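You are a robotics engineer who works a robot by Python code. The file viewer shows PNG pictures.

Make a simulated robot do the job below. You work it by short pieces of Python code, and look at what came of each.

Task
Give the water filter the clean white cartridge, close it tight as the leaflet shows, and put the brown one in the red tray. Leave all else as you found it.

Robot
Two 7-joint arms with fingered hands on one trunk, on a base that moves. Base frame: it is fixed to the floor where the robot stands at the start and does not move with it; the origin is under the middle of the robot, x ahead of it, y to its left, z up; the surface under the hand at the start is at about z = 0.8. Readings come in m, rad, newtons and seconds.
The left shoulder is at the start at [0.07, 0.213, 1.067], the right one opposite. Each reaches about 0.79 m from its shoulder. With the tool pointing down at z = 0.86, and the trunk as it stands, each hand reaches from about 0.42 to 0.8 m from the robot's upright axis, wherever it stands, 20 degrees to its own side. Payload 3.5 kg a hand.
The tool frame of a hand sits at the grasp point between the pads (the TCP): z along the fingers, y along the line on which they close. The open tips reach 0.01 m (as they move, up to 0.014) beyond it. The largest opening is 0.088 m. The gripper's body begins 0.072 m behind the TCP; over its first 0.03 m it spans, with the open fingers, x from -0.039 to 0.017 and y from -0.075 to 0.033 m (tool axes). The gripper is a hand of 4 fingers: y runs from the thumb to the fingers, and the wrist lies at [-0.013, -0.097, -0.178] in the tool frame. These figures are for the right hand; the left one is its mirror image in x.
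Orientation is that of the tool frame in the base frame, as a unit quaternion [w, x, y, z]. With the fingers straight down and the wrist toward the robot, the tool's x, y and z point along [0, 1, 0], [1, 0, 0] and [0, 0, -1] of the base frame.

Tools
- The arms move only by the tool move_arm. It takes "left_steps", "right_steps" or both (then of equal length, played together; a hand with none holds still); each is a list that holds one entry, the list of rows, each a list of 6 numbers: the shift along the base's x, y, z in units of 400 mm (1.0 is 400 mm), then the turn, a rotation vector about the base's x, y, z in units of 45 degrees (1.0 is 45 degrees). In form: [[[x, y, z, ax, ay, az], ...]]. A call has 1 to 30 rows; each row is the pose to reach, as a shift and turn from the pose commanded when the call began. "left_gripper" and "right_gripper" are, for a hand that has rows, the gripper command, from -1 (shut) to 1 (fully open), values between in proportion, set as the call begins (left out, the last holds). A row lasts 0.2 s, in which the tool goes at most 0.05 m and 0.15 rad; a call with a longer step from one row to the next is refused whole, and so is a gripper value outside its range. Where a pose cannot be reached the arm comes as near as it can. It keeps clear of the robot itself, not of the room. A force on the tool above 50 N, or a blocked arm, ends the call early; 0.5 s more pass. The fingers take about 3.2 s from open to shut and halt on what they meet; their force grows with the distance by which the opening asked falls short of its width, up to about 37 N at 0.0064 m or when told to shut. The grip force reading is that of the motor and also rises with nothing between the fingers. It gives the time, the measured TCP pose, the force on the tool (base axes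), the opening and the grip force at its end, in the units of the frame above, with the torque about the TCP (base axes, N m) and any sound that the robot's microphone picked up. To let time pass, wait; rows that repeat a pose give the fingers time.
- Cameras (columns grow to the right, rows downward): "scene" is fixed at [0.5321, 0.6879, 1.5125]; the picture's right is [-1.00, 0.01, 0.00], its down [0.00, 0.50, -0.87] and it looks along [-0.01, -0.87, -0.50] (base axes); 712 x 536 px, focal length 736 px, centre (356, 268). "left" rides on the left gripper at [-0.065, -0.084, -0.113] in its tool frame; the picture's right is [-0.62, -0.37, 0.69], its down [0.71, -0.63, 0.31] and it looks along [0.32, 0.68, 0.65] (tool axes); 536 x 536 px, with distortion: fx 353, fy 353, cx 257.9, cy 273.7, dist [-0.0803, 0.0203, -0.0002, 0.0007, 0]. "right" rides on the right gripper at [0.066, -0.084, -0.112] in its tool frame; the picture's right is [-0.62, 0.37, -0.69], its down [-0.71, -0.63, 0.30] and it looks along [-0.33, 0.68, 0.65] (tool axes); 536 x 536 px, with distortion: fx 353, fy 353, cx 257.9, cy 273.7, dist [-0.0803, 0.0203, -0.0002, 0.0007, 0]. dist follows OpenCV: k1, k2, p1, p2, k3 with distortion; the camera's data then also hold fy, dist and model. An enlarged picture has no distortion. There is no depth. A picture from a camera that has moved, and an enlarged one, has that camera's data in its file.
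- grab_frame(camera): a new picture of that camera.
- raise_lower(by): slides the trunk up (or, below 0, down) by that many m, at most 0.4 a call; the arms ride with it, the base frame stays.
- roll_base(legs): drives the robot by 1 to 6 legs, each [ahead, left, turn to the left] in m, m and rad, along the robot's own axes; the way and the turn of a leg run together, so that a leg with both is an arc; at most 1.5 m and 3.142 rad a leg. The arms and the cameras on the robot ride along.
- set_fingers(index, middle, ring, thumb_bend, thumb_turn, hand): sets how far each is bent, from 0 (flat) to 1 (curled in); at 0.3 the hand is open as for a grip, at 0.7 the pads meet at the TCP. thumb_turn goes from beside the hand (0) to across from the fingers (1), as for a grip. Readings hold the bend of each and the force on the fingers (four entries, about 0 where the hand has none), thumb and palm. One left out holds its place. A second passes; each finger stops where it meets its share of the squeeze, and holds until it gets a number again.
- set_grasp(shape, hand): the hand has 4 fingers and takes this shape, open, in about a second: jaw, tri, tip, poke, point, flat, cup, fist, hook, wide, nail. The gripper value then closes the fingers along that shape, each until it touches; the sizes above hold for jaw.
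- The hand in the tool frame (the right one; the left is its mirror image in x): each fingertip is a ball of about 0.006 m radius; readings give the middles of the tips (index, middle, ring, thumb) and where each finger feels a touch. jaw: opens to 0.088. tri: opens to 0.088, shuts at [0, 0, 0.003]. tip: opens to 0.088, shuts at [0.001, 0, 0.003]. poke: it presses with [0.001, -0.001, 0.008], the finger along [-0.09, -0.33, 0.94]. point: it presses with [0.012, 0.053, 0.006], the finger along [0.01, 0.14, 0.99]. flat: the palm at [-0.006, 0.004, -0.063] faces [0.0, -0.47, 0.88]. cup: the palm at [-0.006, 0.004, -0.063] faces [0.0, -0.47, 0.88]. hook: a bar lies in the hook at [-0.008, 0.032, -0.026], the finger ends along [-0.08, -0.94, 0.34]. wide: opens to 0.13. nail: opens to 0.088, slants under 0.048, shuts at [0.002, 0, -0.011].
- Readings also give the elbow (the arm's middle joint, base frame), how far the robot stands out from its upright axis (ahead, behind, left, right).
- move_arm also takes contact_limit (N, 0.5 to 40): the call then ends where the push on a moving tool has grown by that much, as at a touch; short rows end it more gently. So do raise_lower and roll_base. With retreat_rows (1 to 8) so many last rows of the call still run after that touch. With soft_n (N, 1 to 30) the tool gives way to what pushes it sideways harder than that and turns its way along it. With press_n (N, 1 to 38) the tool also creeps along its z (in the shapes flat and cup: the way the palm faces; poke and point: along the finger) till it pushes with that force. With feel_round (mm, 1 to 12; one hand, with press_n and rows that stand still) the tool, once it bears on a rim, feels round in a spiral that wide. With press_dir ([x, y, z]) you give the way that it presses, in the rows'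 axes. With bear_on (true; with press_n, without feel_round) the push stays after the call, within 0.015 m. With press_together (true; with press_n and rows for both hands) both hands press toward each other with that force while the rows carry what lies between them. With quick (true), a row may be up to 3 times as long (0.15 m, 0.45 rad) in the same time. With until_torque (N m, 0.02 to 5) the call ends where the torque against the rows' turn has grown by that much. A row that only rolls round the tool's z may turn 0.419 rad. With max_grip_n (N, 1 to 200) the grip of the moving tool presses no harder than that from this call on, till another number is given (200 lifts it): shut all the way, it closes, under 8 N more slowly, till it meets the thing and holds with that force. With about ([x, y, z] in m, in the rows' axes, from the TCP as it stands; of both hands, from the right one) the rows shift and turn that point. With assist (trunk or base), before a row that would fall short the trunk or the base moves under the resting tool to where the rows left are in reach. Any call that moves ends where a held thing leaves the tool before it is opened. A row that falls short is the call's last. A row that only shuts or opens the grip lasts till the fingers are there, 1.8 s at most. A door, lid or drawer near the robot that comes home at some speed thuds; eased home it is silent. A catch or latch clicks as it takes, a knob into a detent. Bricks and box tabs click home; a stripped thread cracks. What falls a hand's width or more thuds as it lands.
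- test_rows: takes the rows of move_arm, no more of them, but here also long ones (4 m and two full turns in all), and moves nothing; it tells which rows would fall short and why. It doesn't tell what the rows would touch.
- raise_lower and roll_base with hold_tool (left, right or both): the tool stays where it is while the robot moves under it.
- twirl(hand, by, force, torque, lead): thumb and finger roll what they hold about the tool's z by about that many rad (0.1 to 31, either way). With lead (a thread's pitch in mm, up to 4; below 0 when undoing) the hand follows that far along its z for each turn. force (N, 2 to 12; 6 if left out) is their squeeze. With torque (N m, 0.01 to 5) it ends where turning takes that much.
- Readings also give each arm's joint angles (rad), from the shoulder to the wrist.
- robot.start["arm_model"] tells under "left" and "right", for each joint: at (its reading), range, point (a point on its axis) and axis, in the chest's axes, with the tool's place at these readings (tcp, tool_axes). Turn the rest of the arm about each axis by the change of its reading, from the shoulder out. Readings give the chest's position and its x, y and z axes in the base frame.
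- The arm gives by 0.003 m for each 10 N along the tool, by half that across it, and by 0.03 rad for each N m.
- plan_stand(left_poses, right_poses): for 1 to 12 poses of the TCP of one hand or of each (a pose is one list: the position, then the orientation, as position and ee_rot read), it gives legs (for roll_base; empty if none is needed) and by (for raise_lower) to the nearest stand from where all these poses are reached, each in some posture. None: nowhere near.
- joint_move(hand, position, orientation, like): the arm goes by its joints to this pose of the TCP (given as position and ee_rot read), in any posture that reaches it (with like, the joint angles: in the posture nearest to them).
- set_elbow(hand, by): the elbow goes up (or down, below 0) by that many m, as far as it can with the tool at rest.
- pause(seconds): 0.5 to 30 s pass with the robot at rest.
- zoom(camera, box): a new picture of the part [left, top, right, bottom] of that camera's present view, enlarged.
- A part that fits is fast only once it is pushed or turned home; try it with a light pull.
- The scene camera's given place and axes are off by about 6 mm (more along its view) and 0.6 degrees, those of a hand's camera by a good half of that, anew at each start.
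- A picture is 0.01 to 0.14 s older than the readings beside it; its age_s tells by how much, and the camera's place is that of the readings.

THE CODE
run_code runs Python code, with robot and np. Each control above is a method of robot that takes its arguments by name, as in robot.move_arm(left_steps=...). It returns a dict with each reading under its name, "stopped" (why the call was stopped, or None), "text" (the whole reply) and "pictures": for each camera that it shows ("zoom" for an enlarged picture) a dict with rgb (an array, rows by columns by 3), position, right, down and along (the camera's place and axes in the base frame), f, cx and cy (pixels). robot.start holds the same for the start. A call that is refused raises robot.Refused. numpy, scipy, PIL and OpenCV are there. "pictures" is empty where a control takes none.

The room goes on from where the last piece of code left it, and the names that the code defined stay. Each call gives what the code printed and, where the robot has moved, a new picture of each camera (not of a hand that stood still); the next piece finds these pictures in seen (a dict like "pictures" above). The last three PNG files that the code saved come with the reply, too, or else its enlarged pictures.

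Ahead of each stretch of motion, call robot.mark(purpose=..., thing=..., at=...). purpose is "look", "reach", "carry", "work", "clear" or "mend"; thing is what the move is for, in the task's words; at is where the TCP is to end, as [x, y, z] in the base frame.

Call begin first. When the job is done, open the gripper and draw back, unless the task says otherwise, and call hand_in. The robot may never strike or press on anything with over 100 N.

Request:
begin()

```text
The code runs in /workdir/runs/start0.
time: 0.0
left_position: [0.5605, -0.0481, 1.061]
left_ee_rot: [-0.001, 0.707, 0.707, 0.0]
left_wrist_force: [-0.4, 0.2, -0.3]
left_wrist_torque: [-0.01, 0.03, 0.02]
left_opening: 0.0875
left_gripper_force: 0.1
left_shape: jaw
left_bend: [0.3, 0.3, 0.3, 0.3, 0.97]
left_finger forces: [0.0, 0.0, 0.0, 0.0, 0.0, 0.1]
left_fingertips: [[-0.0055, 0.0494, 0.0026], [0.0088, 0.0498, 0.0028], [0.0228, 0.0503, 0.0002], [0.0005, -0.0497, 0.0013]]
left_joint angles: [2.496, -0.18, 0.925, 1.22, 0.986, -0.485, -0.113]
left_elbow: [0.2551, 0.1367, 1.282]
right_position: [0.3284, -0.4564, 1.0513]
right_ee_rot: [-0.001, 0.707, 0.707, 0.0]
right_wrist_force: [0.6, -0.4, 0.7]
right_wrist_torque: [0.01, 0.0, -0.02]
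right_opening: 0.0877
right_gripper_force: 0.0
right_shape: jaw
right_bend: [0.3, 0.3, 0.3, 0.3, 0.97]
right_finger forces: [0.0, 0.1, 0.1, 0.0, 0.0, 0.0]
right_fingertips: [[0.0047, 0.0494, 0.0019], [-0.0086, 0.0503, 0.0024], [-0.0225, 0.0501, -0.0001], [-0.0008, -0.0502, 0.0019]]
right_joint angles: [2.964, 0.023, -1.311, 2.068, -0.949, -0.522, -0.59]
right_elbow: [0.1271, -0.2489, 1.3551]
trunk travel left (down, up): [-0.63, 0.21]
robot x, y, heading: [-0.0022, 0.0019, 0.002]
stands out: [0.624, 0.265, 0.273, 0.519]
chest position: [0.0033, -0.0016, 1.0665]
chest axes: [[1.0, 0.0, -0.0024], [0.0, 1.0, 0.0015], [0.0024, -0.0015, 1.0]]
at 0 s; pictures: scene, right, left
```

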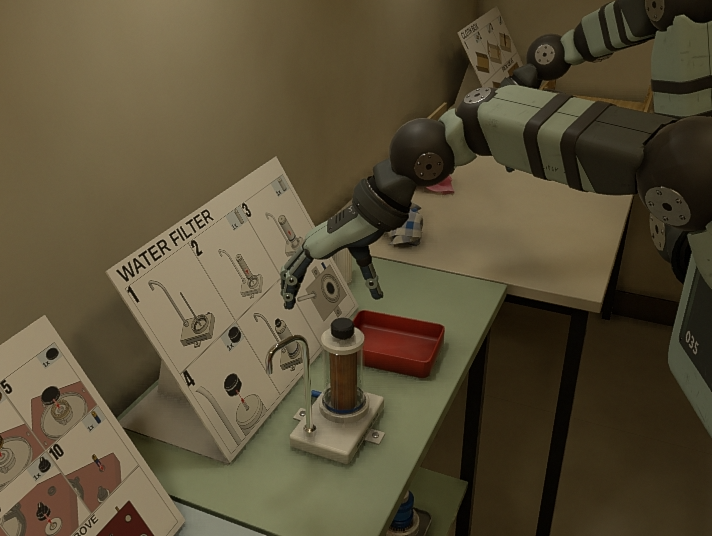

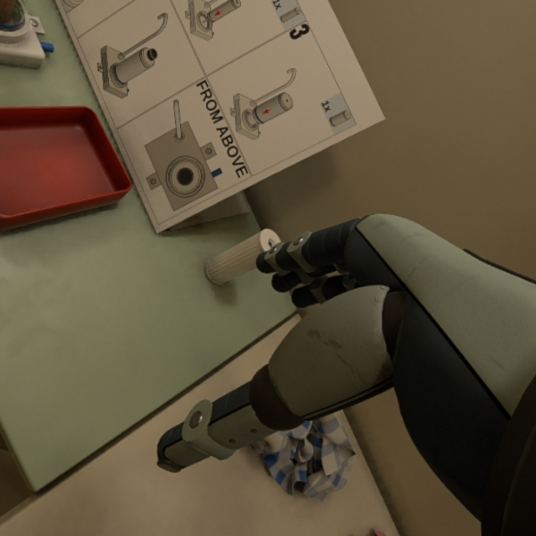

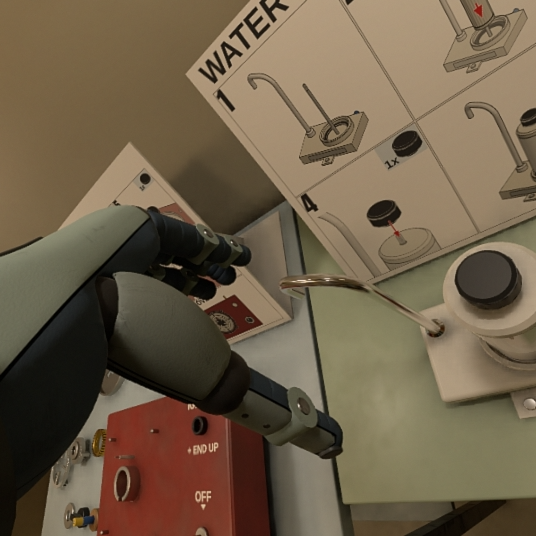

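```python
from PIL import Image
def save(p,name):
    Image.fromarray(p['rgb']).save(name)
def Z(cam,box,name):
    r=robot.zoom(camera=cam,box=box)
    p=r['pictures']['zoom']; save(p,name); return p
z1=Z('scene',[100,150,380,470],'z1.png')
z2=Z('scene',[260,290,460,480],'z2.png')
z3=Z('right',[60,0,390,250],'z3.png')
print({k:(v if k!='rgb' else v.shape) for k,v in z1.items()})
print(robot.start.keys())
for c,p in robot.start['pictures'].items():
    print(c,{k:(v if k!='rgb' else v.shape) for k,v in p.items()})
print(robot.start['arm_model'])
```

```text
{'position': array([0.5321, 0.6879, 1.5125]), 'right': array([-1.    ,  0.0066,  0.    ]), 'down': array([ 0.0033,  0.4963, -0.8682]), 'along': array([-0.0058, -0.8681, -0.4963]), 'f': 1233.3, 'cx': 550.3, 'cy': 197.6, 'age_s': 0.036, 'rgb': (536, 712, 3)}
dict_keys(['stopped', 'text', 'time', 'left_position', 'left_ee_rot', 'left_wrist_force', 'left_wrist_torque', 'left_opening', 'left_gripper_force', 'left_shape', 'left_bend', 'left_finger forces', 'left_fingertips', 'left_joint angles', 'left_elbow', 'right_position', 'right_ee_rot', 'right_wrist_force', 'right_wrist_torque', 'right_opening', 'right_gripper_force', 'right_shape', 'right_bend', 'right_finger forces', 'right_fingertips', 'right_joint angles', 'right_elbow', 'trunk travel left (down, up)', 'robot x, y, heading', 'stands out', 'chest position', 'chest axes', 'pictures', 'arm_model'])
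scene {'position': array([0.5321, 0.6879, 1.5125]), 'right': array([-1.    ,  0.0066,  0.    ]), 'down': array([ 0.0033,  0.4963, -0.8682]), 'along': array([-0.0058, -0.8681, -0.4963]), 'f': 736.3, 'cx': 356.0, 'cy': 268.0, 'age_s': 0.036, 'rgb': (536, 712, 3)}
right {'position': array([ 0.243 , -0.3916,  1.1624]), 'right': array([ 0.3678, -0.6213,  0.6919]), 'down': array([-0.6303, -0.7136, -0.3059]), 'along': array([ 0.6838, -0.3235, -0.6541]), 'f': 353.0, 'cx': 257.9, 'cy': 273.7, 'fy': 353.0, 'dist': array([-0.0803,  0.0203, -0.0002,  0.0007,  0.    ]), 'model': 'radial', 'age_s': 0.029, 'rgb': (536, 536, 3)}
left {'position': array([ 0.4762, -0.1122,  1.1739]), 'right': array([-0.3694, -0.6189, -0.6932]), 'down': array([-0.6311,  0.7146, -0.3017]), 'along': array([ 0.6821,  0.3261, -0.6545]), 'f': 353.0, 'cx': 257.9, 'cy': 273.7, 'fy': 353.0, 'dist': array([-0.0803,  0.0203, -0.0002,  0.0007,  0.    ]), 'model': 'radial', 'age_s': 0.038, 'rgb': (536, 536, 3)}
{'left': {'at': [2.49652, -0.18012, 0.92485, 1.22068, 0.98663, -0.48503, -0.11414], 'range': [[-1.15192, 2.96706], [-0.40143, 2.56563], [-2.56563, 2.56563], [0.03491, 2.51327], [-1.46608, 1.46608], [-2.00713, 2.00713], [-3.00197, 3.00197]], 'point': [[0.0675, 0.147, 0.0001], [0.0675, 0.2145, 0.0], [0.1197, 0.1988, 0.0697], [0.2529, 0.1393, 0.2188], [0.3923, -0.035, 0.2061], [0.4576, -0.0312, 0.1754], [0.4909, -0.0313, 0.1315]], 'axis': [[0.0, -1.0, 0.0015], [-0.8005, 0.0009, 0.5994], [-0.5897, 0.1779, -0.7878], [0.7039, 0.5916, -0.3932], [0.4181, 0.1026, 0.9026], [0.0909, -0.9933, 0.0708], [-0.6047, 0.0014, 0.7964]], 'slides': [False, False, False, False, False, False, False], 'tcp': [0.5552, -0.0441, -0.0021], 'tool_axes': [[-0.0002, 1.0, -0.0019], [1.0, 0.0002, 0.0037], [0.0037, -0.0019, -1.0]]}, 'right': {'at':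 [2.96357, 0.02339, -1.30987, 2.06874, -0.95016, -0.52098, -0.58957], 'range': [[-1.15192, 2.96706], [-0.40143, 2.56563], [-2.56563, 2.56563], [0.03491, 2.51327], [-1.46608, 1.46608], [-2.00713, 2.00713], [-3.00197, 3.00197]], 'point': [[0.0675, -0.1438, 0.0005], [0.0675, -0.2113, 0.0006], [0.0829, -0.2132, 0.0878], [0.1262, -0.2457, 0.2892], [0.1643, -0.4453, 0.1963], [0.2261, -0.4654, 0.1645], [0.2593, -0.4655, 0.1207]], 'axis': [[0.0, -1.0, 0.0015], [0.9846, -0.0003, -0.1748], [0.1747, -0.0219, 0.9844], [0.9524, 0.2576, -0.1633], [-0.2729, 0.4806, -0.8334], [-0.443, -0.8317, -0.3346], [0.6048, -0.0018, -0.7964]], 'slides': [False, False, False, False, False, False, False], 'tcp': [0.3236, -0.4532, -0.013], 'tool_axes': [[0.0003, 1.0, -0.002], [1.0, -0.0003, 0.0038], [0.0038, -0.002, -1.0]]}}
at 0 s; pictures: z1.png, z2.png, z3.png
```

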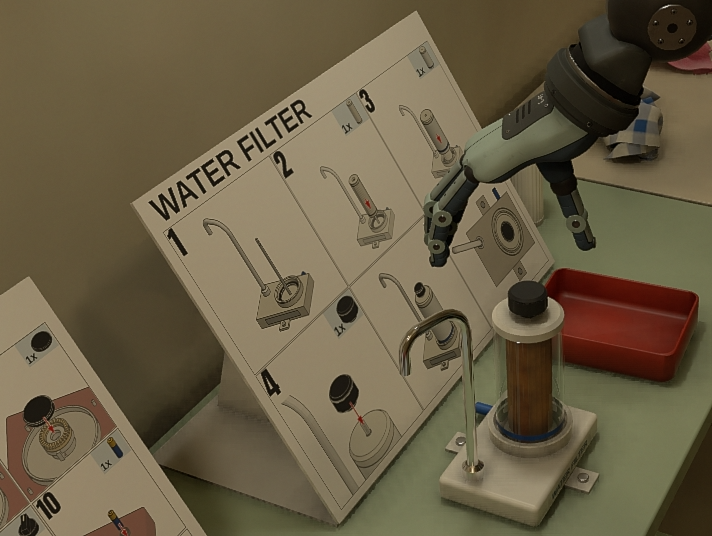

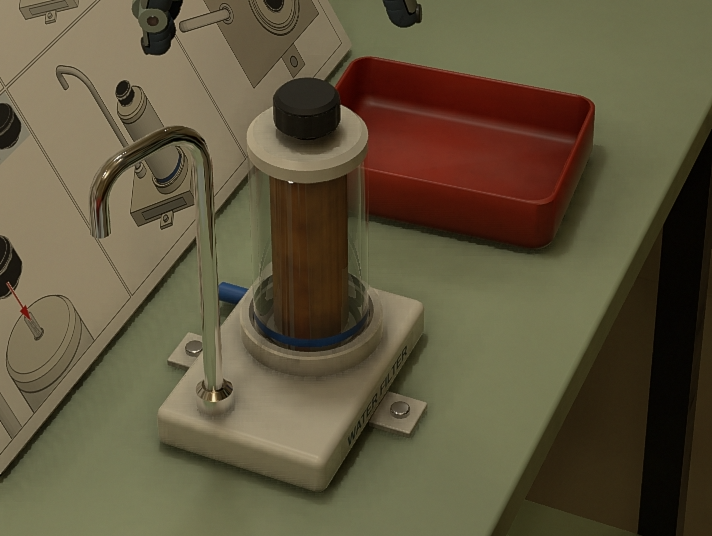

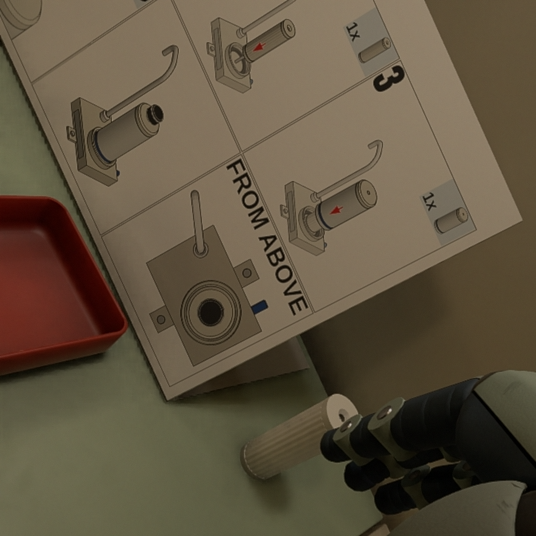

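```python
a=Z('left',[230,30,430,230],'z1.png')
b=Z('left',[300,120,480,300],'z2.png')
c=Z('left',[376,200,536,420],'z3.png')
```

```text
at 0 s; pictures: z1.png, z2.png, z3.png
```

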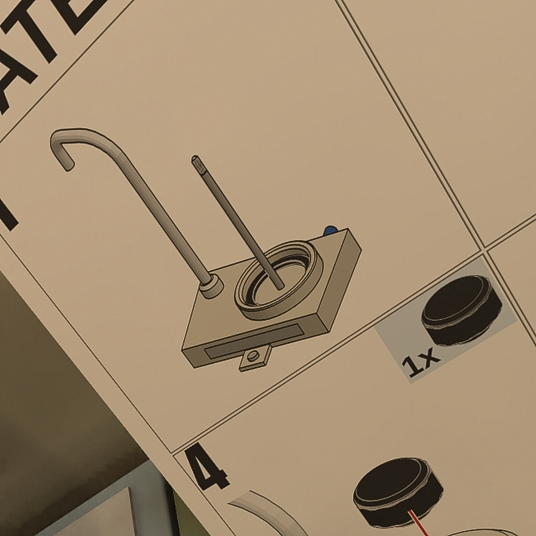

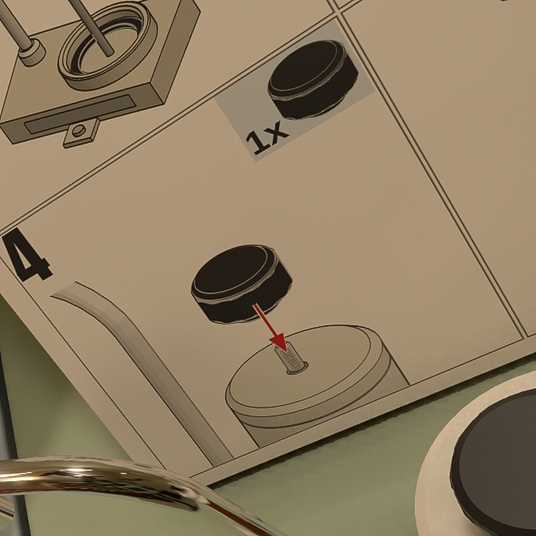

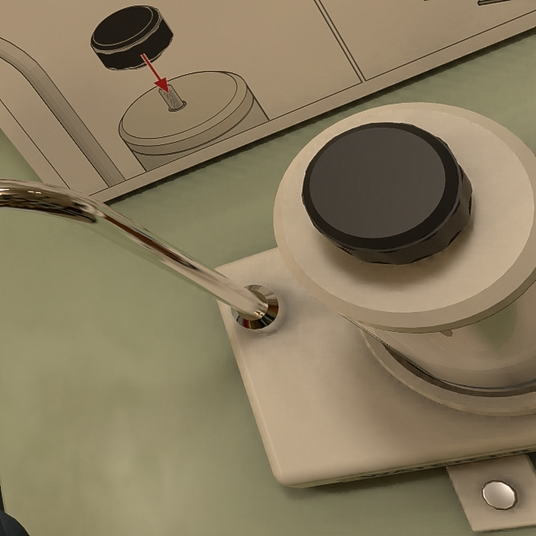

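```python
a=Z('right',[215,45,325,155],'z1.png')
b=Z('right',[85,5,185,105],'z2.png')
c=Z('scene',[200,220,290,310],'z3.png')
```

```text
at 0 s; pictures: z1.png, z2.png, z3.png
```

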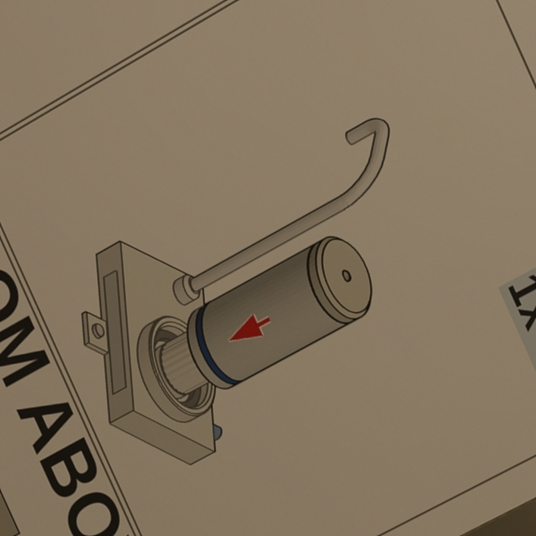

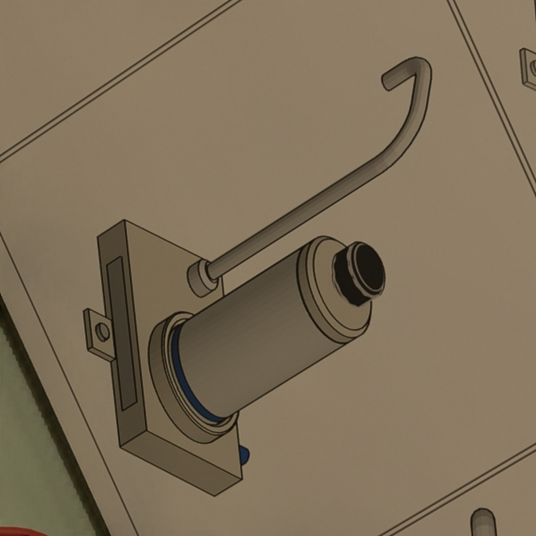

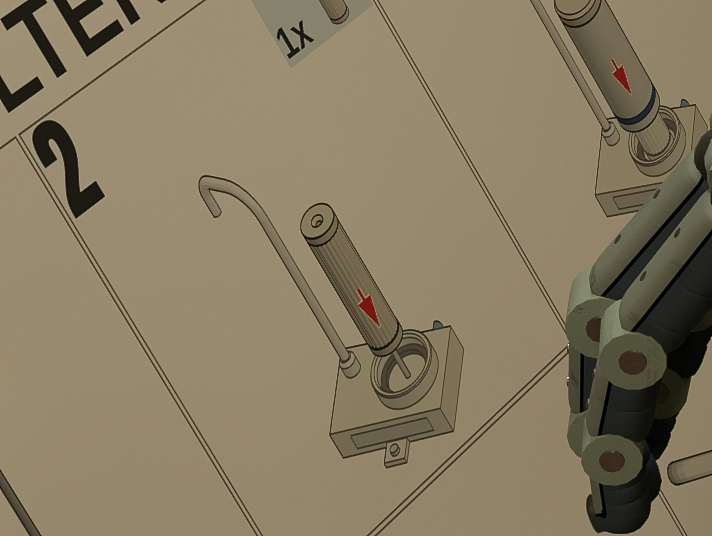

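```python
import cv2
from scipy.spatial.transform import Rotation as Rot
def ray(p,u,v):
    if 'dist' in p and p['dist'] is not None:
        K=np.array([[p['f'],0,p['cx']],[0,p.get('fy',p['f']),p['cy']],[0,0,1.]])
        x,y=cv2.undistortPoints(np.array([[[u,v]]],float),K,np.array(p['dist'],float))[0,0]
    else:
        x=(u-p['cx'])/p['f']; y=(v-p['cy'])/p['f']
    d=x*np.array(p['right'])+y*np.array(p['down'])+np.array(p['along'])
    return np.array(p['position']),d/np.linalg.norm(d)
def atz(p,u,v,z):
    o,d=ray(p,u,v); return o+d*(z-o[2])/d[2]
def proj(p,X):
    X=np.atleast_2d(X)-np.array(p['position'])
    x=X@np.array(p['right']);y=X@np.array(p['down']);z=X@np.array(p['along'])
    x=x/z;y=y/z
    if 'dist' in p and p['dist'] is not None:
        k1,k2,p1,p2,k3=p['dist'];r2=x*x+y*y;s=1+k1*r2+k2*r2*r2+k3*r2**3
        x,y=x*s+2*p1*x*y+p2*(r2+2*x*x),y*s+p1*(r2+2*y*y)+2*p2*x*y
    return np.stack([p['cx']+p['f']*x,p['cy']+p.get('fy',p['f'])*y],-1)
def tri(*obs):
    A=np.zeros((3,3));b=np.zeros(3);R=[]
    for p,u,v in obs:
        o,d=ray(p,u,v);M=np.eye(3)-np.outer(d,d);A+=M;b+=M@o;R.append((o,M))
    X=np.linalg.solve(A,b)
    return X,[float(np.linalg.norm(M@(X-o))) for o,M in R]
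np.set_printoptions(precision=4,suppress=True)
S0=robot.start['pictures']
sA=Z('scene',[290,300,400,383],'z1.png')
sB=Z('scene',[280,385,400,475],'z2.png')
lA=Z('left',[436,236,536,336],'z3.png')
for p in (sA,sB,lA): print({k:(v if k!='rgb' else v.shape) for k,v in p.items()})
```

```text
{'position': array([0.5321, 0.6879, 1.5125]), 'right': array([-1.    ,  0.0066,  0.    ]), 'down': array([ 0.0033,  0.4963, -0.8682]), 'along': array([-0.0058, -0.8681, -0.4963]), 'f': 4755.1, 'cx': 427.0, 'cy': -206.7, 'age_s': 0.036, 'rgb': (536, 712, 3)}
{'position': array([0.5321, 0.6879, 1.5125]), 'right': array([-1.    ,  0.0066,  0.    ]), 'down': array([ 0.0033,  0.4963, -0.8682]), 'along': array([-0.0058, -0.8681, -0.4963]), 'f': 4368.9, 'cx': 450.9, 'cy': -693.2, 'age_s': 0.036, 'rgb': (536, 712, 3)}
{'position': array([ 0.4762, -0.1122,  1.1739]), 'right': array([-0.3694, -0.6189, -0.6932]), 'down': array([-0.6311,  0.7146, -0.3017]), 'along': array([ 0.6821,  0.3261, -0.6545]), 'f': 1722.7, 'cx': -885.9, 'cy': 204.6, 'age_s': 0.038, 'rgb': (536, 536, 3)}
at 0 s; pictures: z1.png, z2.png, z3.png
```

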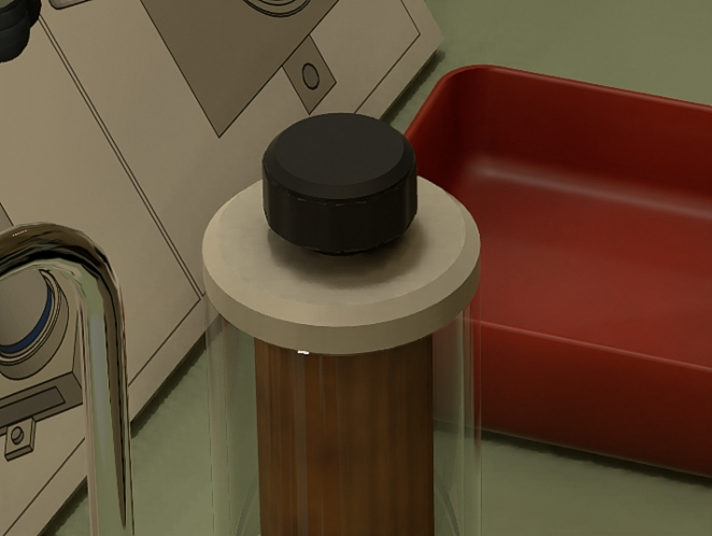

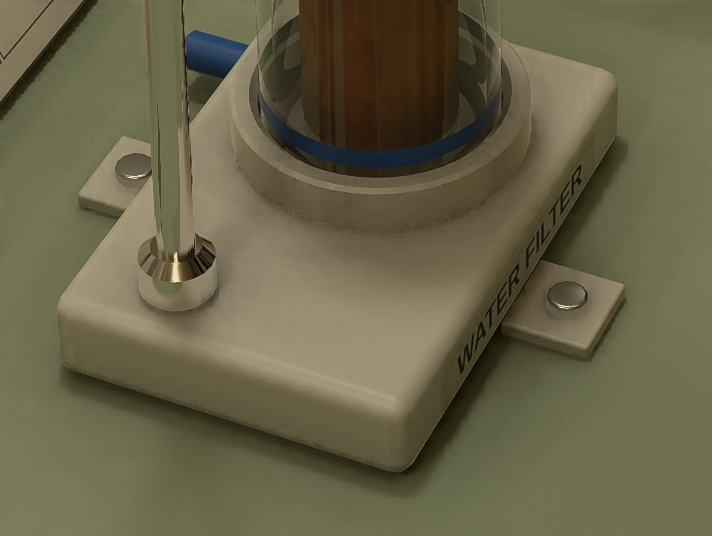

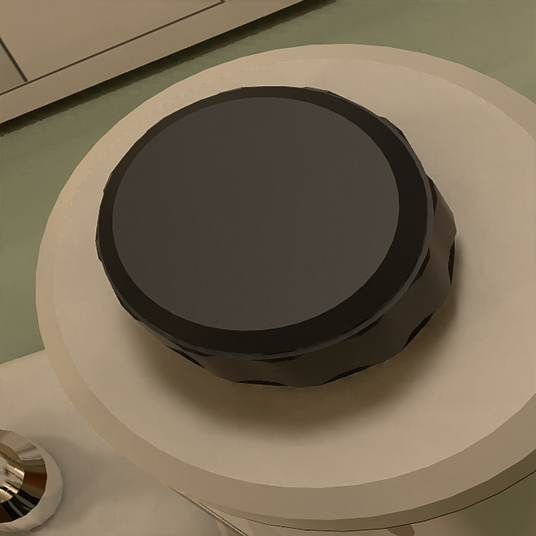

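```python
X,e=tri((sA,339,149),(lA,256,213)); print('knob top',X,e)
lB=Z('left',[406,300,536,430],'z1.png')
rA=Z('right',[0,0,140,140],'z2.png')
rB=Z('right',[190,205,300,315],'z3.png')
```

```text
knob top [ 0.5504 -0.1256  0.9665] [0.006270923805383394, 0.006270923805383216]
at 0 s; pictures: z1.png, z2.png, z3.png
```

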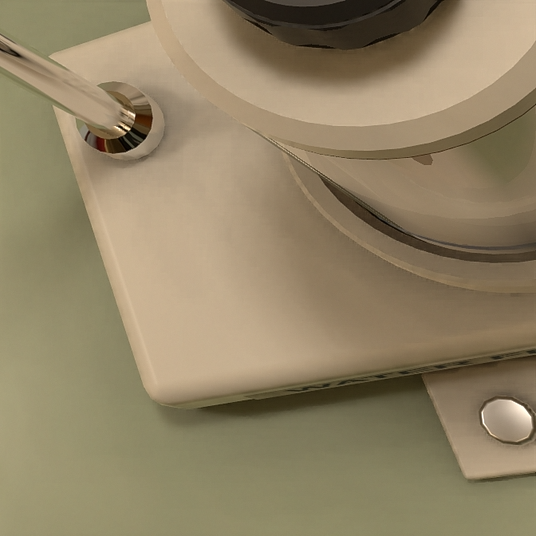

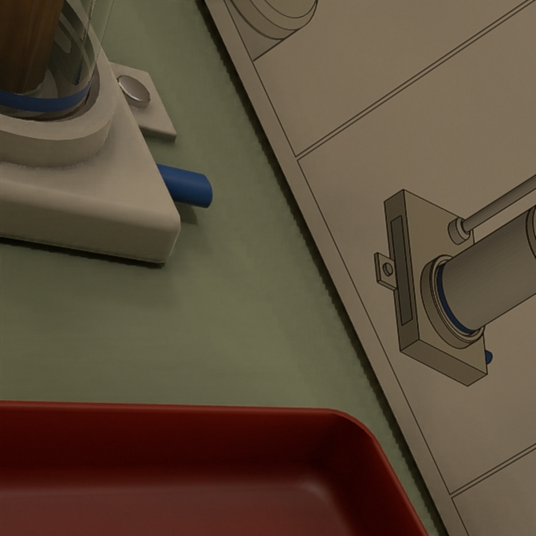

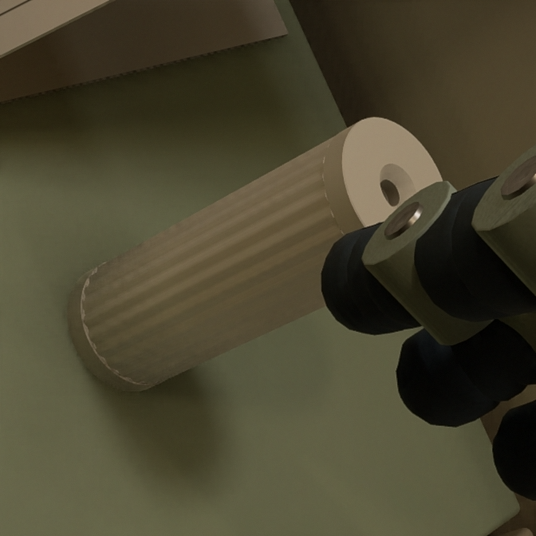

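```python
sC=Z('scene',[260,235,400,340],'z1.png')
sD=Z('scene',[340,290,480,395],'z2.png')
sE=Z('scene',[95,145,315,310],'z3.png')
```

```text
at 0 s; pictures: z1.png, z2.png, z3.png
```

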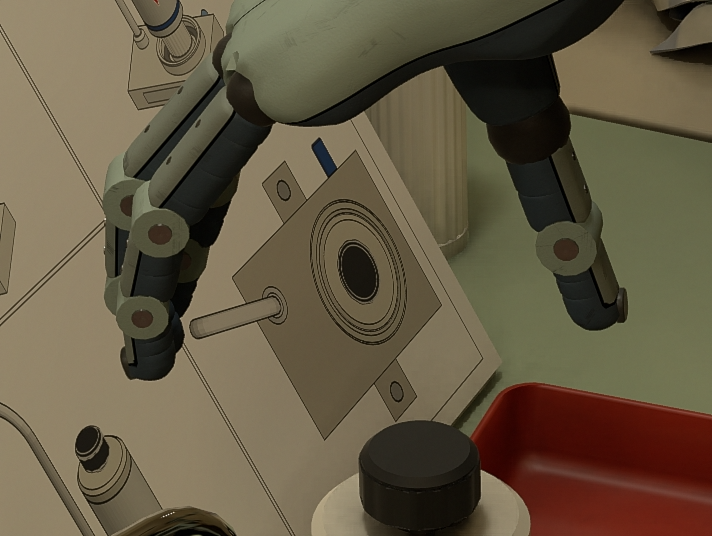

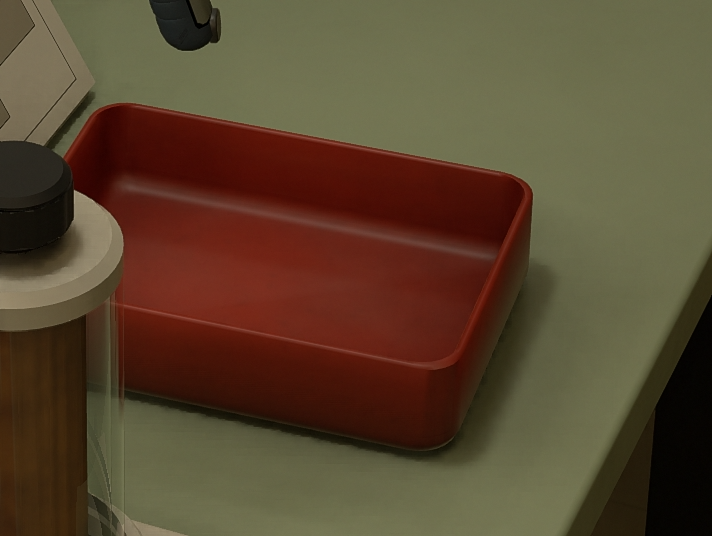

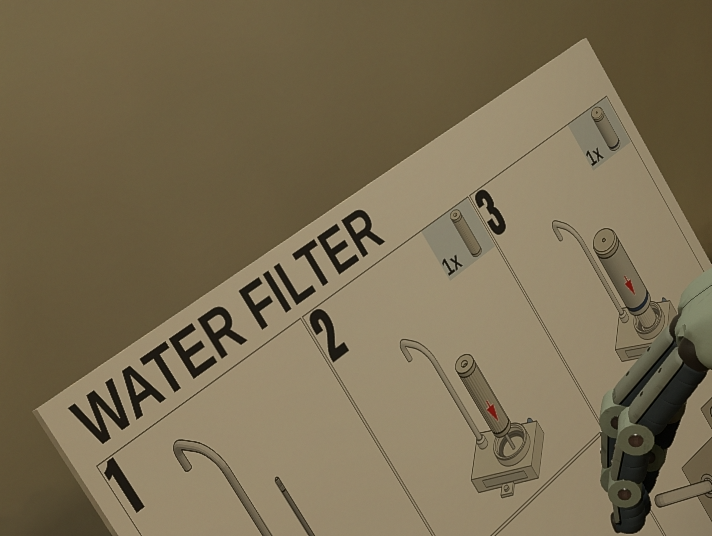

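```python
sF=Z('scene',[120,310,340,475],'z1.png')
sG=Z('scene',[320,200,540,365],'z2.png')
lC=Z('left',[170,0,450,280],'z3.png')
```

```text
at 0 s; pictures: z1.png, z2.png, z3.png
```

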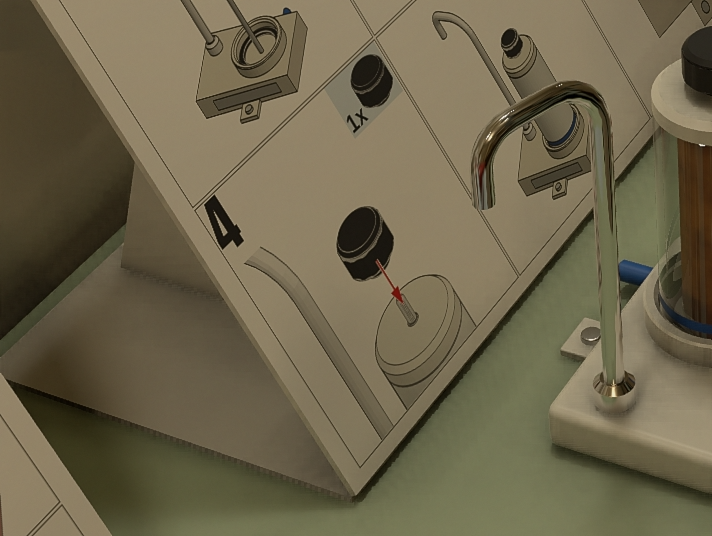

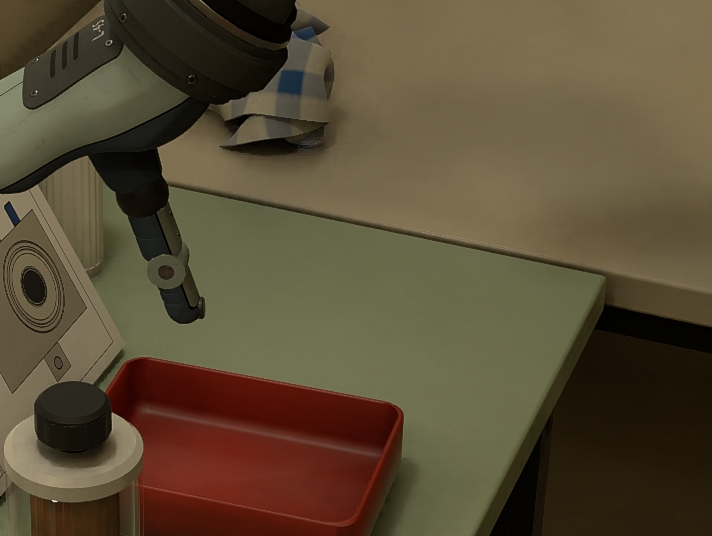

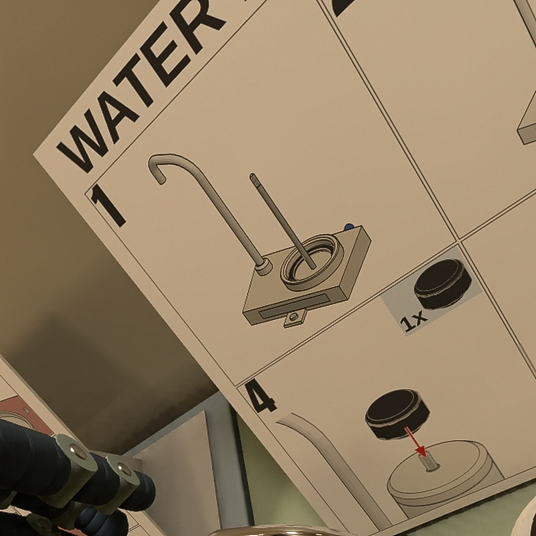

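```python
lD=Z('left',[376,0,536,260],'z1.png')
rC=Z('right',[100,60,280,240],'z2.png')
rD=Z('right',[0,400,136,536],'z3.png')
```

```text
at 0 s; pictures: z1.png, z2.png, z3.png
```

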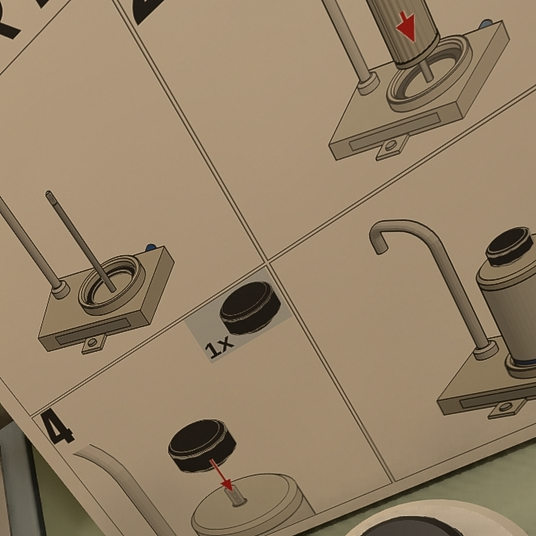

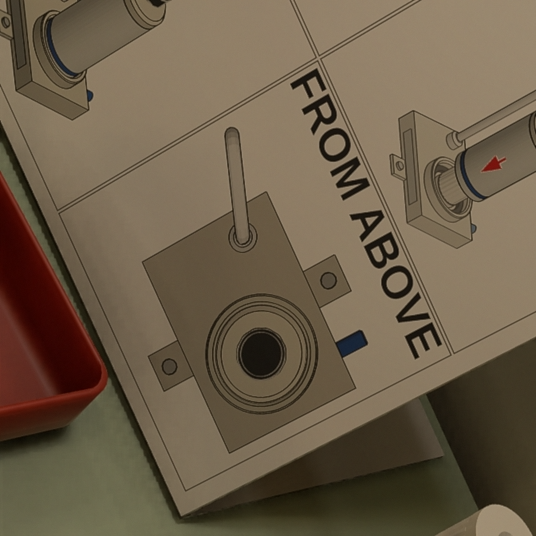

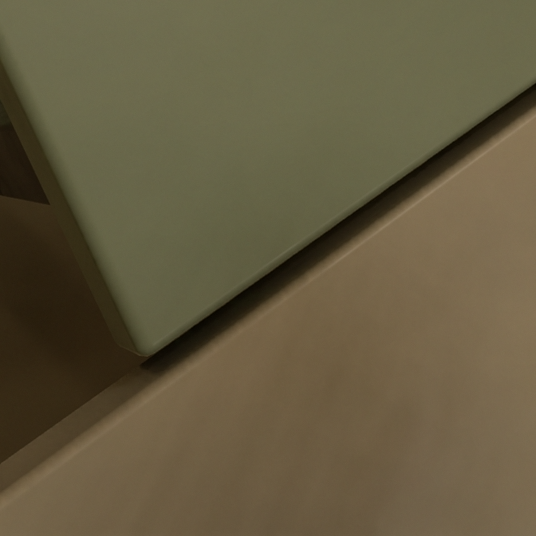

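```python
from scipy.optimize import least_squares
def Rq(q): return Rot.from_quat([q[1],q[2],q[3],q[0]]).as_matrix()
def qR(R):
    q=Rot.from_matrix(R).as_quat(); return [q[3],q[0],q[1],q[2]]
def corr(p,c):
    R=np.stack([p['right'],p['down'],p['along']],1)
    U,_,Vt=np.linalg.svd(R);R=U@Vt
    q=dict(p); q['position']=np.array(p['position'])+R@c[:3]
    R2=R@Rot.from_rotvec(c[3:]).as_matrix()
    q['right'],q['down'],q['along']=R2.T
    return q
st=robot.start
RL=Rq(st['left_ee_rot']);PL=np.array(st['left_position'])
tipsL=[PL+RL@np.array(t) for t in st['left_fingertips']]
print(proj(sC,np.array(tipsL)))
OBS={
 'knob':[('s',sA,339,149),('l',lA,256,213)],
 'screwF':[('s',sB,567.5,294.5),('l',lB,508,419)],
 'screwB':[('s',sB,135,166),('r',rA,134.5,89)],
 'cross12':[('s',sF,375,37),('l',lC,458.5,241),('l',lD,267.5,262)],
 'tl':[('s',sE,97,465),('l',lC,85,192)],
 'ml':[('s',sF,194,208),('l',lC,235,386)],
 'b45':[('s',sF,519,275),('l',lD,394,482)],
 'tab1':[('s',sF,250.5,110),('l',lC,294,317.5)],
 'tab5':[('s',sF,560,187),('l',lD,507,408),('r',rC,6,22)],
 'tab2':[('s',sE,507,489),('l',lD,392,146)],
 'arr2':[('s',sE,496,420),('l',lD,413,42),('r',z3,253,51)],
 'arr3':[('s',sE,633,294),('r',rC,482,170)],
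 'holeA':[('s',sC,283.5,190),('r',rC,328.5,280.5)],
 'holeB':[('s',sC,396.5,391.5),('r',rC,169.5,366.5)],
 'c1':[('s',sC,232,277),('r',rC,267,192)],
 'c2':[('s',sC,325,440),('r',rC,142,261)],
 'c3':[('s',sC,442,305),('r',rC,230,453)],
 'c4':[('s',sC,357,150),('r',rC,356,388)],
 'br':[('s',sC,483,358),('r',rC,185,490)],
 'tr':[('s',sE,586,38),('r',z3,522,219)],
 'tcorner':[('s',sG,605,277),('r',rD,145,354)],
}
KNOWN=[('s',sC,594,307,tipsL[3],6.),('s',sC,151,358,tipsL[2],8.)]
def bundle(OBS,KNOWN,verbose=True):
    names=list(OBS)
    X0=np.array([tri(*[(p,u,v) for _,p,u,v in OBS[n]])[0] for n in names])
    sig={'s':np.array([.005,.005,.009,.008,.008,.008]),'l':np.array([.003]*3+[.005]*3),'r':np.array([.003]*3+[.005]*3)}
    def res(x):
        C={'s':x[:6],'l':x[6:12],'r':x[12:18]};X=x[18:].reshape(-1,3);r=[]
        for k in C: r+=list(C[k]/sig[k])
        for n,Xi in zip(names,X):
            for c,p,u,v in OBS[n]: r+=list((proj(corr(p,C[c]),Xi)[0]-[u,v])/1.5)
        for c,p,u,v,Xk,s in KNOWN: r+=list((proj(corr(p,C[c]),Xk)[0]-[u,v])/s)
        return np.array(r)
    o=least_squares(res,np.r_[np.zeros(18),X0.ravel()],x_scale=0.001)
    x=o.x;C={'s':x[:6],'l':x[6:12],'r':x[12:18]}
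    cov=np.linalg.inv(o.jac.T@o.jac);sd=np.sqrt(np.diag(cov))
    P=dict(zip(names,x[18:].reshape(-1,3)))
    if verbose:
        print(C,o.cost)
        for i,n in enumerate(names): print(n,P[n],sd[18+3*i:21+3*i],[np.round(proj(corr(p,C[c]),P[n])[0]-[u,v],1) for c,p,u,v in OBS[n]])
        for c,p,u,v,Xk,s in KNOWN: print(proj(corr(p,C[c]),Xk)[0]-[u,v])
    return C,P
C,P=bundle(OBS,KNOWN)
```

```text
[[131.7276 283.3381]
 [125.2608 316.7135]
 [117.6406 339.8406]
 [559.5437 290.0865]]
{'s': array([-0.004 , -0.0043,  0.0029, -0.0011, -0.0045,  0.0054]), 'l': array([ 0.0017,  0.0014, -0.0027, -0.0017,  0.0037, -0.0029]), 'r': array([ 0.0014, -0.0011, -0.0005,  0.0019,  0.001 ,  0.0013])} 3.9673896006465172
knob [ 0.5535 -0.1289  0.9652] [0.0012 0.0021 0.0017] [array([-0.1, -0. ]), array([0., 0.])]
screwF [ 0.5096 -0.0869  0.8073] [0.0014 0.0023 0.0024] [array([-0.2, -0. ]), array([0.1, 0.1])]
screwB [ 0.6131 -0.1336  0.8069] [0.0017 0.0024 0.0027] [array([0.2, 0.2]), array([ 0.3, -0.1])]
cross12 [ 0.7076 -0.1953  0.9254] [0.0019 0.0024 0.0022] [array([-0.3, -0.4]), array([0.5, 0. ]), array([-0.2,  0.3])]
tl [ 0.8231 -0.102   1.0384] [0.0023 0.0024 0.002 ] [array([-0., -0.]), array([0., 0.])]
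ml [ 0.7632 -0.0742  0.9255] [0.0021 0.0024 0.0022] [array([-0.2, -0.3]), array([0.3, 0.4])]
b45 [ 0.6479 -0.1681  0.8122] [0.0018 0.0025 0.0027] [array([0.2, 0.1]), array([-0.1, -0.3])]
tab1 [ 0.7482 -0.1234  0.9378] [0.002  0.0024 0.0021] [array([-0.1, -0.1]), array([0.1, 0.2])]
tab5 [ 0.6323 -0.2182  0.8241] [0.0018 0.0025 0.0026] [array([-0.3, -0.3]), array([-0.1, -0.4]), array([-0.8,  0.2])]
tab2 [ 0.6903 -0.2477  0.9352] [0.0019 0.0026 0.0023] [array([-0.1, -0.2]), array([0.1, 0.2])]
arr2 [ 0.6959 -0.2695  0.9587] [0.0019 0.0026 0.0021] [array([0.5, 0.9]), array([-0.4, -0.6]), array([ 0.1, -0. ])]
arr3 [ 0.6413 -0.392   0.9608] [0.0019 0.0028 0.0022] [array([0.2, 0.4]), array([ 0.4, -0.1])]
holeA [ 0.602 -0.385  0.895] [0.0018 0.0028 0.0023] [array([0.1, 0.2]), array([ 0.3, -0.1])]
holeB [ 0.5658 -0.3685  0.8263] [0.0018 0.0028 0.0026] [array([0.1, 0.1]), array([ 0.1, -0. ])]
c1 [ 0.617  -0.3424  0.8877] [0.0018 0.0027 0.0023] [array([0.1, 0.1]), array([ 0.1, -0. ])]
c2 [ 0.5883 -0.3287  0.8338] [0.0018 0.0027 0.0026] [array([-0.1, -0.1]), array([-0.1,  0.1])]
c3 [ 0.5508 -0.4115  0.8336] [0.0018 0.0029 0.0027] [array([-0.2, -0.3]), array([-0.4,  0.2])]
c4 [ 0.579  -0.4244  0.8879] [0.0018 0.0029 0.0024] [array([-0.2, -0.2]), array([-0.3,  0.1])]
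br [ 0.5367 -0.4111  0.8119] [0.0019 0.0029 0.0028] [array([0.2, 0.2]), array([ 0.3, -0.1])]
tr [ 0.6666 -0.4796  1.0649] [0.0022 0.0031 0.0021] [array([0., 0.]), array([ 0., -0.])]
tcorner [ 0.2521 -0.4944  0.7997] [0.0023 0.0034 0.0035] [array([0.2, 0. ]), array([ 0., -0.])]
[ 0.4532 -2.6949]
[ 0.9224 -1.02  ]
at 0 s; pictures: none, as the robot has not moved
```

```python
def cs(p): return corr(p,C['s'])
def cl(p): return corr(p,C['l'])
def cr(p): return corr(p,C['r'])
def circ(c,r,z,n=90):
    t=np.linspace(0,2*np.pi,n); return np.stack([c[0]+r*np.cos(t),c[1]+r*np.sin(t),np.full(n,z)],1)
def overlay(p,curves,name,col=(0,255,255),gain=1.0):
    im=np.clip(p['rgb'].astype(float)*gain,0,255).astype(np.uint8).copy()
    for cv_ in curves:
        uv=proj(p,cv_)
        for u,v in uv:
            if 0<=u<im.shape[1]-1 and 0<=v<im.shape[0]-1: im[int(round(v)),int(round(u))]=col
    Image.fromarray(im).save(name)
AX=P['knob'][:2].copy()
def zon(p,u,v,c):
    # point on ray nearest the vertical axis through c
    o,d=ray(p,u,v); t=np.dot(np.array(c)-o[:2],d[:2])/np.dot(d[:2],d[:2]); X=o+t*d
    return X[2],np.linalg.norm(X[:2]-c)
for n,p,u,v in [('knobL',sA,262,165),('knobR',sA,417,165),('knobLb',sA,264,207),('capL',sA,202,245),('capR',sA,481,243),('capLb',sA,204,268),('brL',sA,255,400),('brR',sA,433,400),('glassL',sB,258,85),('glassR',sB,502,85),('ringL',sB,231,98),('ringR',sB,531,98)]:
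    print(n,zon(cs(p),u,v,AX))
overlay(cs(sA),[circ(AX,.0135,.9652),circ(AX,.016,.963),circ(AX,.016,.951),circ(AX,.029,.942),circ(AX,.029,.935),circ(AX,.026,.944)],'z1.png',gain=1.5)
overlay(cs(sB),[circ(AX,.0365,.832),circ(AX,.0365,.822),circ(AX,.029,.832)],'z2.png',gain=1.5)
print('spout base',tri((cs(sB),178,262),(cl(lB),118,120)))
print('spout tip',tri((cs(z2),100,233),(cl(S0['left']),298,297)))
for n,u,v in [('t1',108,100),('t2',538,177),('t3',455,375)]:
    print(n,atz(cs(sD),u,v,0.83),atz(cs(sD),u,v,0.835))
print(tri((cs(sD),116,105),(cr(rC),104,385)))
print('white bottom',atz(cr(rB),120,327,0.80),atz(cr(rB),93,268,0.80),atz(cr(rB),135,391,0.80),atz(cs(sC),469,240,0.8))
```

```text
knobL (np.float64(0.9618364499931412), np.float64(0.015893861723945833))
knobR (np.float64(0.961031505246254), np.float64(0.01602753128517594))
knobLb (np.float64(0.9513384939066348), np.float64(0.015733784132751224))
capL (np.float64(0.9425985571207631), np.float64(0.028830296699408085))
capR (np.float64(0.9416162439451032), np.float64(0.02918936703011103))
capLb (np.float64(0.9367398670053286), np.float64(0.028592031683911005))
brL (np.float64(0.9018471353851885), np.float64(0.018830246776277593))
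brR (np.float64(0.900818856313945), np.float64(0.018945157398511325))
glassL (np.float64(0.83719796655619), np.float64(0.028749294437156413))
glassR (np.float64(0.8355221204396726), np.float64(0.02940743711995866))
ringL (np.float64(0.8338445245972135), np.float64(0.03528680123043407))
ringR (np.float64(0.831800890419001), np.float64(0.03633056288967211))
spout base (array([ 0.599 , -0.0748,  0.8293]), [7.44436879925226e-05, 7.444368799266203e-05])
spout tip (array([ 0.6408, -0.0285,  0.9615]), [0.0003916434182968173, 0.0003916434182967634])
t1 [ 0.5262 -0.3694  0.83  ] [ 0.5262 -0.3617  0.835 ]
t2 [ 0.3875 -0.3215  0.83  ] [ 0.3886 -0.3142  0.835 ]
t3 [ 0.424  -0.2169  0.83  ] [ 0.4248 -0.2103  0.835 ]
(array([ 0.5238, -0.3594,  0.8347]), [0.00030528144799725634, 0.0003052814479971758])
white bottom [ 0.5615 -0.5114  0.8   ] [ 0.5692 -0.4944  0.8   ] [ 0.5492 -0.5263  0.8   ] [ 0.5416 -0.5108  0.8   ]
at 0 s; pictures: z1.png, z2.png
```

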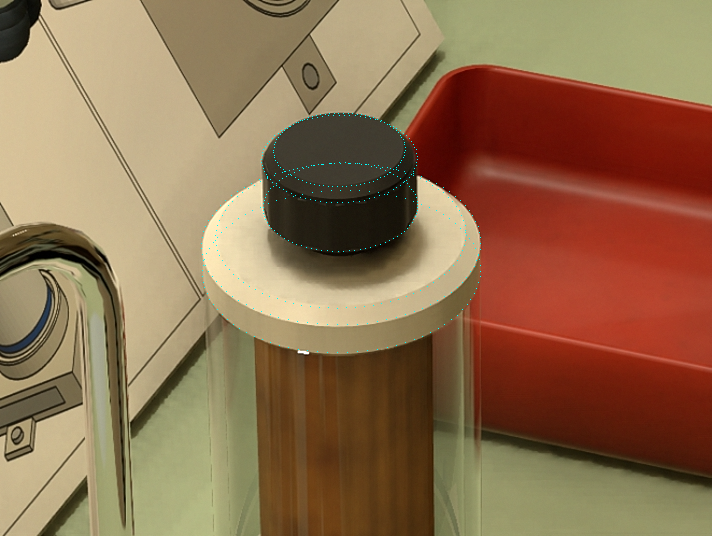

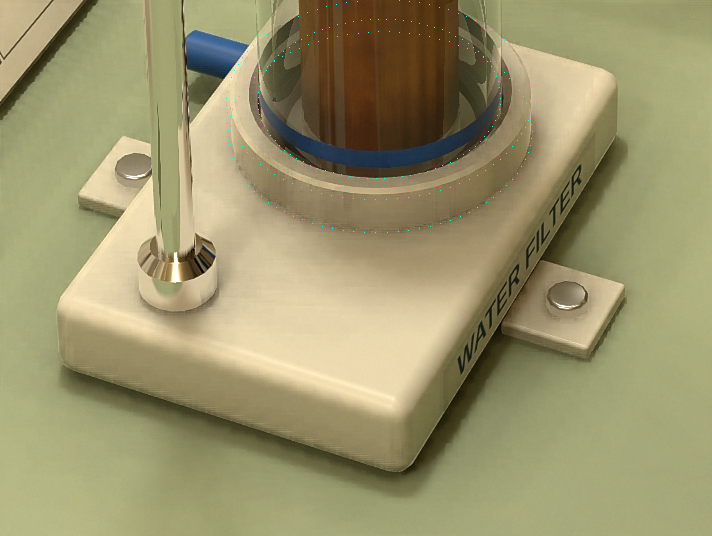

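```python
W=np.array([0.5605,-0.511])
print(zon(cr(rB),396,187,W))
zt=zon(cr(rB),396,187,W)[0]
overlay(cr(rB),[circ(W,.019,.80),circ(W,.019,zt),circ(W,.0065,zt)],'z1.png',gain=1.5)
a=Z('left',[385,215,425,255],'z2.png')
def Ryaw(deg):
    return Rot.from_euler('z',deg,degrees=True).as_matrix()@np.array([[0,1,0],[1,0,0],[0,0,-1.]])
for yaw in (0,-20,-45,-70,-100,-130,20,45):
    r=robot.test_rows(left_steps=[[list((np.r_[AX,0.964]-PL)/0.4)+[0,0,yaw/45]]])
    print(yaw,r['text'] if isinstance(r,dict) else r)
PR=np.array(st['right_position'])
for tgt in ([*AX,0.925],[*AX,1.09],[*W,0.90],[*W,1.0],[0.40,-0.43,0.905],[0.475,-0.286,0.90]):
  for yaw in (0,-20):
    r=robot.plan_stand(right_poses=[list(map(float,list(tgt)+qR(Ryaw(yaw))))])
    print(np.round(tgt,3),yaw,r['text'] if isinstance(r,dict) else r)
```

```text
(np.float64(0.9119737377009237), np.float64(0.00012400179800630784))
0 every row is in reach
left fingertips at the last pose, as now bent (base frame): [[0.601, -0.132, 0.963], [0.602, -0.118, 0.962], [0.602, -0.104, 0.965], [0.502, -0.127, 0.964]]
-20 every row is in reach
left fingertips at the last pose, as now bent (base frame): [[0.596, -0.148, 0.963], [0.602, -0.136, 0.962], [0.607, -0.122, 0.965], [0.505, -0.11, 0.964]]
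-45 every row is in reach
left fingertips at the last pose, as now bent (base frame): [[0.583, -0.165, 0.963], [0.594, -0.156, 0.962], [0.604, -0.146, 0.965], [0.517, -0.092, 0.964]]
-70 every row is in reach
left fingertips at the last pose, as now bent (base frame): [[0.564, -0.175, 0.963], [0.578, -0.171, 0.962], [0.591, -0.166, 0.965], [0.535, -0.08, 0.964]]
-100 every row is in reach
left fingertips at the last pose, as now bent (base frame): [[0.539, -0.174, 0.963], [0.552, -0.178, 0.962], [0.566, -0.18, 0.965], [0.561, -0.078, 0.964]]
-130 left hand would fall short: row 1 (row 1: the arm is stretched; short by 0.018 m and 0.314 rad; no clear posture reaches the last pose from here; it does with the base 0.1 m ahead and 0.0 to the left; it does with the tool turned by [0.052, -0.524, 0.0] rad about the base axes; with assist the robot looks for a place from which the rows are in reach)
left fingertips at the last pose, as now bent (base frame): [[0.517, -0.161, 0.963], [0.527, -0.171, 0.962], [0.537, -0.18, 0.965], [0.584, -0.089, 0.964]]
20 left hand would fall short: row 1 (row 1: the arm would meet the robot's body; short by 0.074 m and 0.209 rad; the last pose is in reach with the trunk moved by 0.05 m; with assist the robot looks for a place from which the rows are in reach)
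left fingertips at the last pose, as now bent (base frame): [[0.6, -0.115, 0.963], [0.596, -0.101, 0.962], [0.591, -0.088, 0.965], [0.505, -0.144, 0.964]]
45 left hand would fall short: row 1 (row 1: the arm would meet the robot's body; short by 0.095 m and 0.593 rad; no clear posture reaches the last pose from here; it does with the base 0.0 m ahead and -0.1 to the left and the trunk moved by 0.15; it does with the tool turned by [-0.367, -0.367, 0.0] rad about the base axes; with assist the robot looks for a place from which the rows are in reach)
left fingertips at the last pose, as now bent (base frame): [[0.59, -0.096, 0.963], [0.581, -0.085, 0.962], [0.571, -0.075, 0.965], [0.517, -0.162, 0.964]]
[ 0.554 -0.129  0.925] 0 legs: []
by: 0.0
[ 0.554 -0.129  0.925] -20 legs: []
by: 0.0
[ 0.554 -0.129  1.09 ] 0 legs: [[0.0, 0.075, 0.0]]
by: 0.0
[ 0.554 -0.129  1.09 ] -20 legs: [[0.0, 0.075, 0.0]]
by: 0.0
[ 0.56  -0.511  0.9  ] 0 legs: [[0.0, -0.075, 0.0]]
by: 0.0
[ 0.56  -0.511  0.9  ] -20 legs: [[0.075, 0.0, 0.0]]
by: 0.0
[ 0.56  -0.511  1.   ] 0 legs: [[0.075, 0.0, 0.0]]
by: 0.0
[ 0.56  -0.511  1.   ] -20 legs: [[0.075, 0.0, 0.0]]
by: 0.0
[ 0.4   -0.43   0.905] 0 legs: []
by: 0.0
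[ 0.4   -0.43   0.905] -20 legs: []
by: 0.0
[ 0.475 -0.286  0.9  ] 0 legs: []
by: 0.0
[ 0.475 -0.286  0.9  ] -20 legs: []
by: 0.0
at 0 s; pictures: scene, z1.png, z2.png
```

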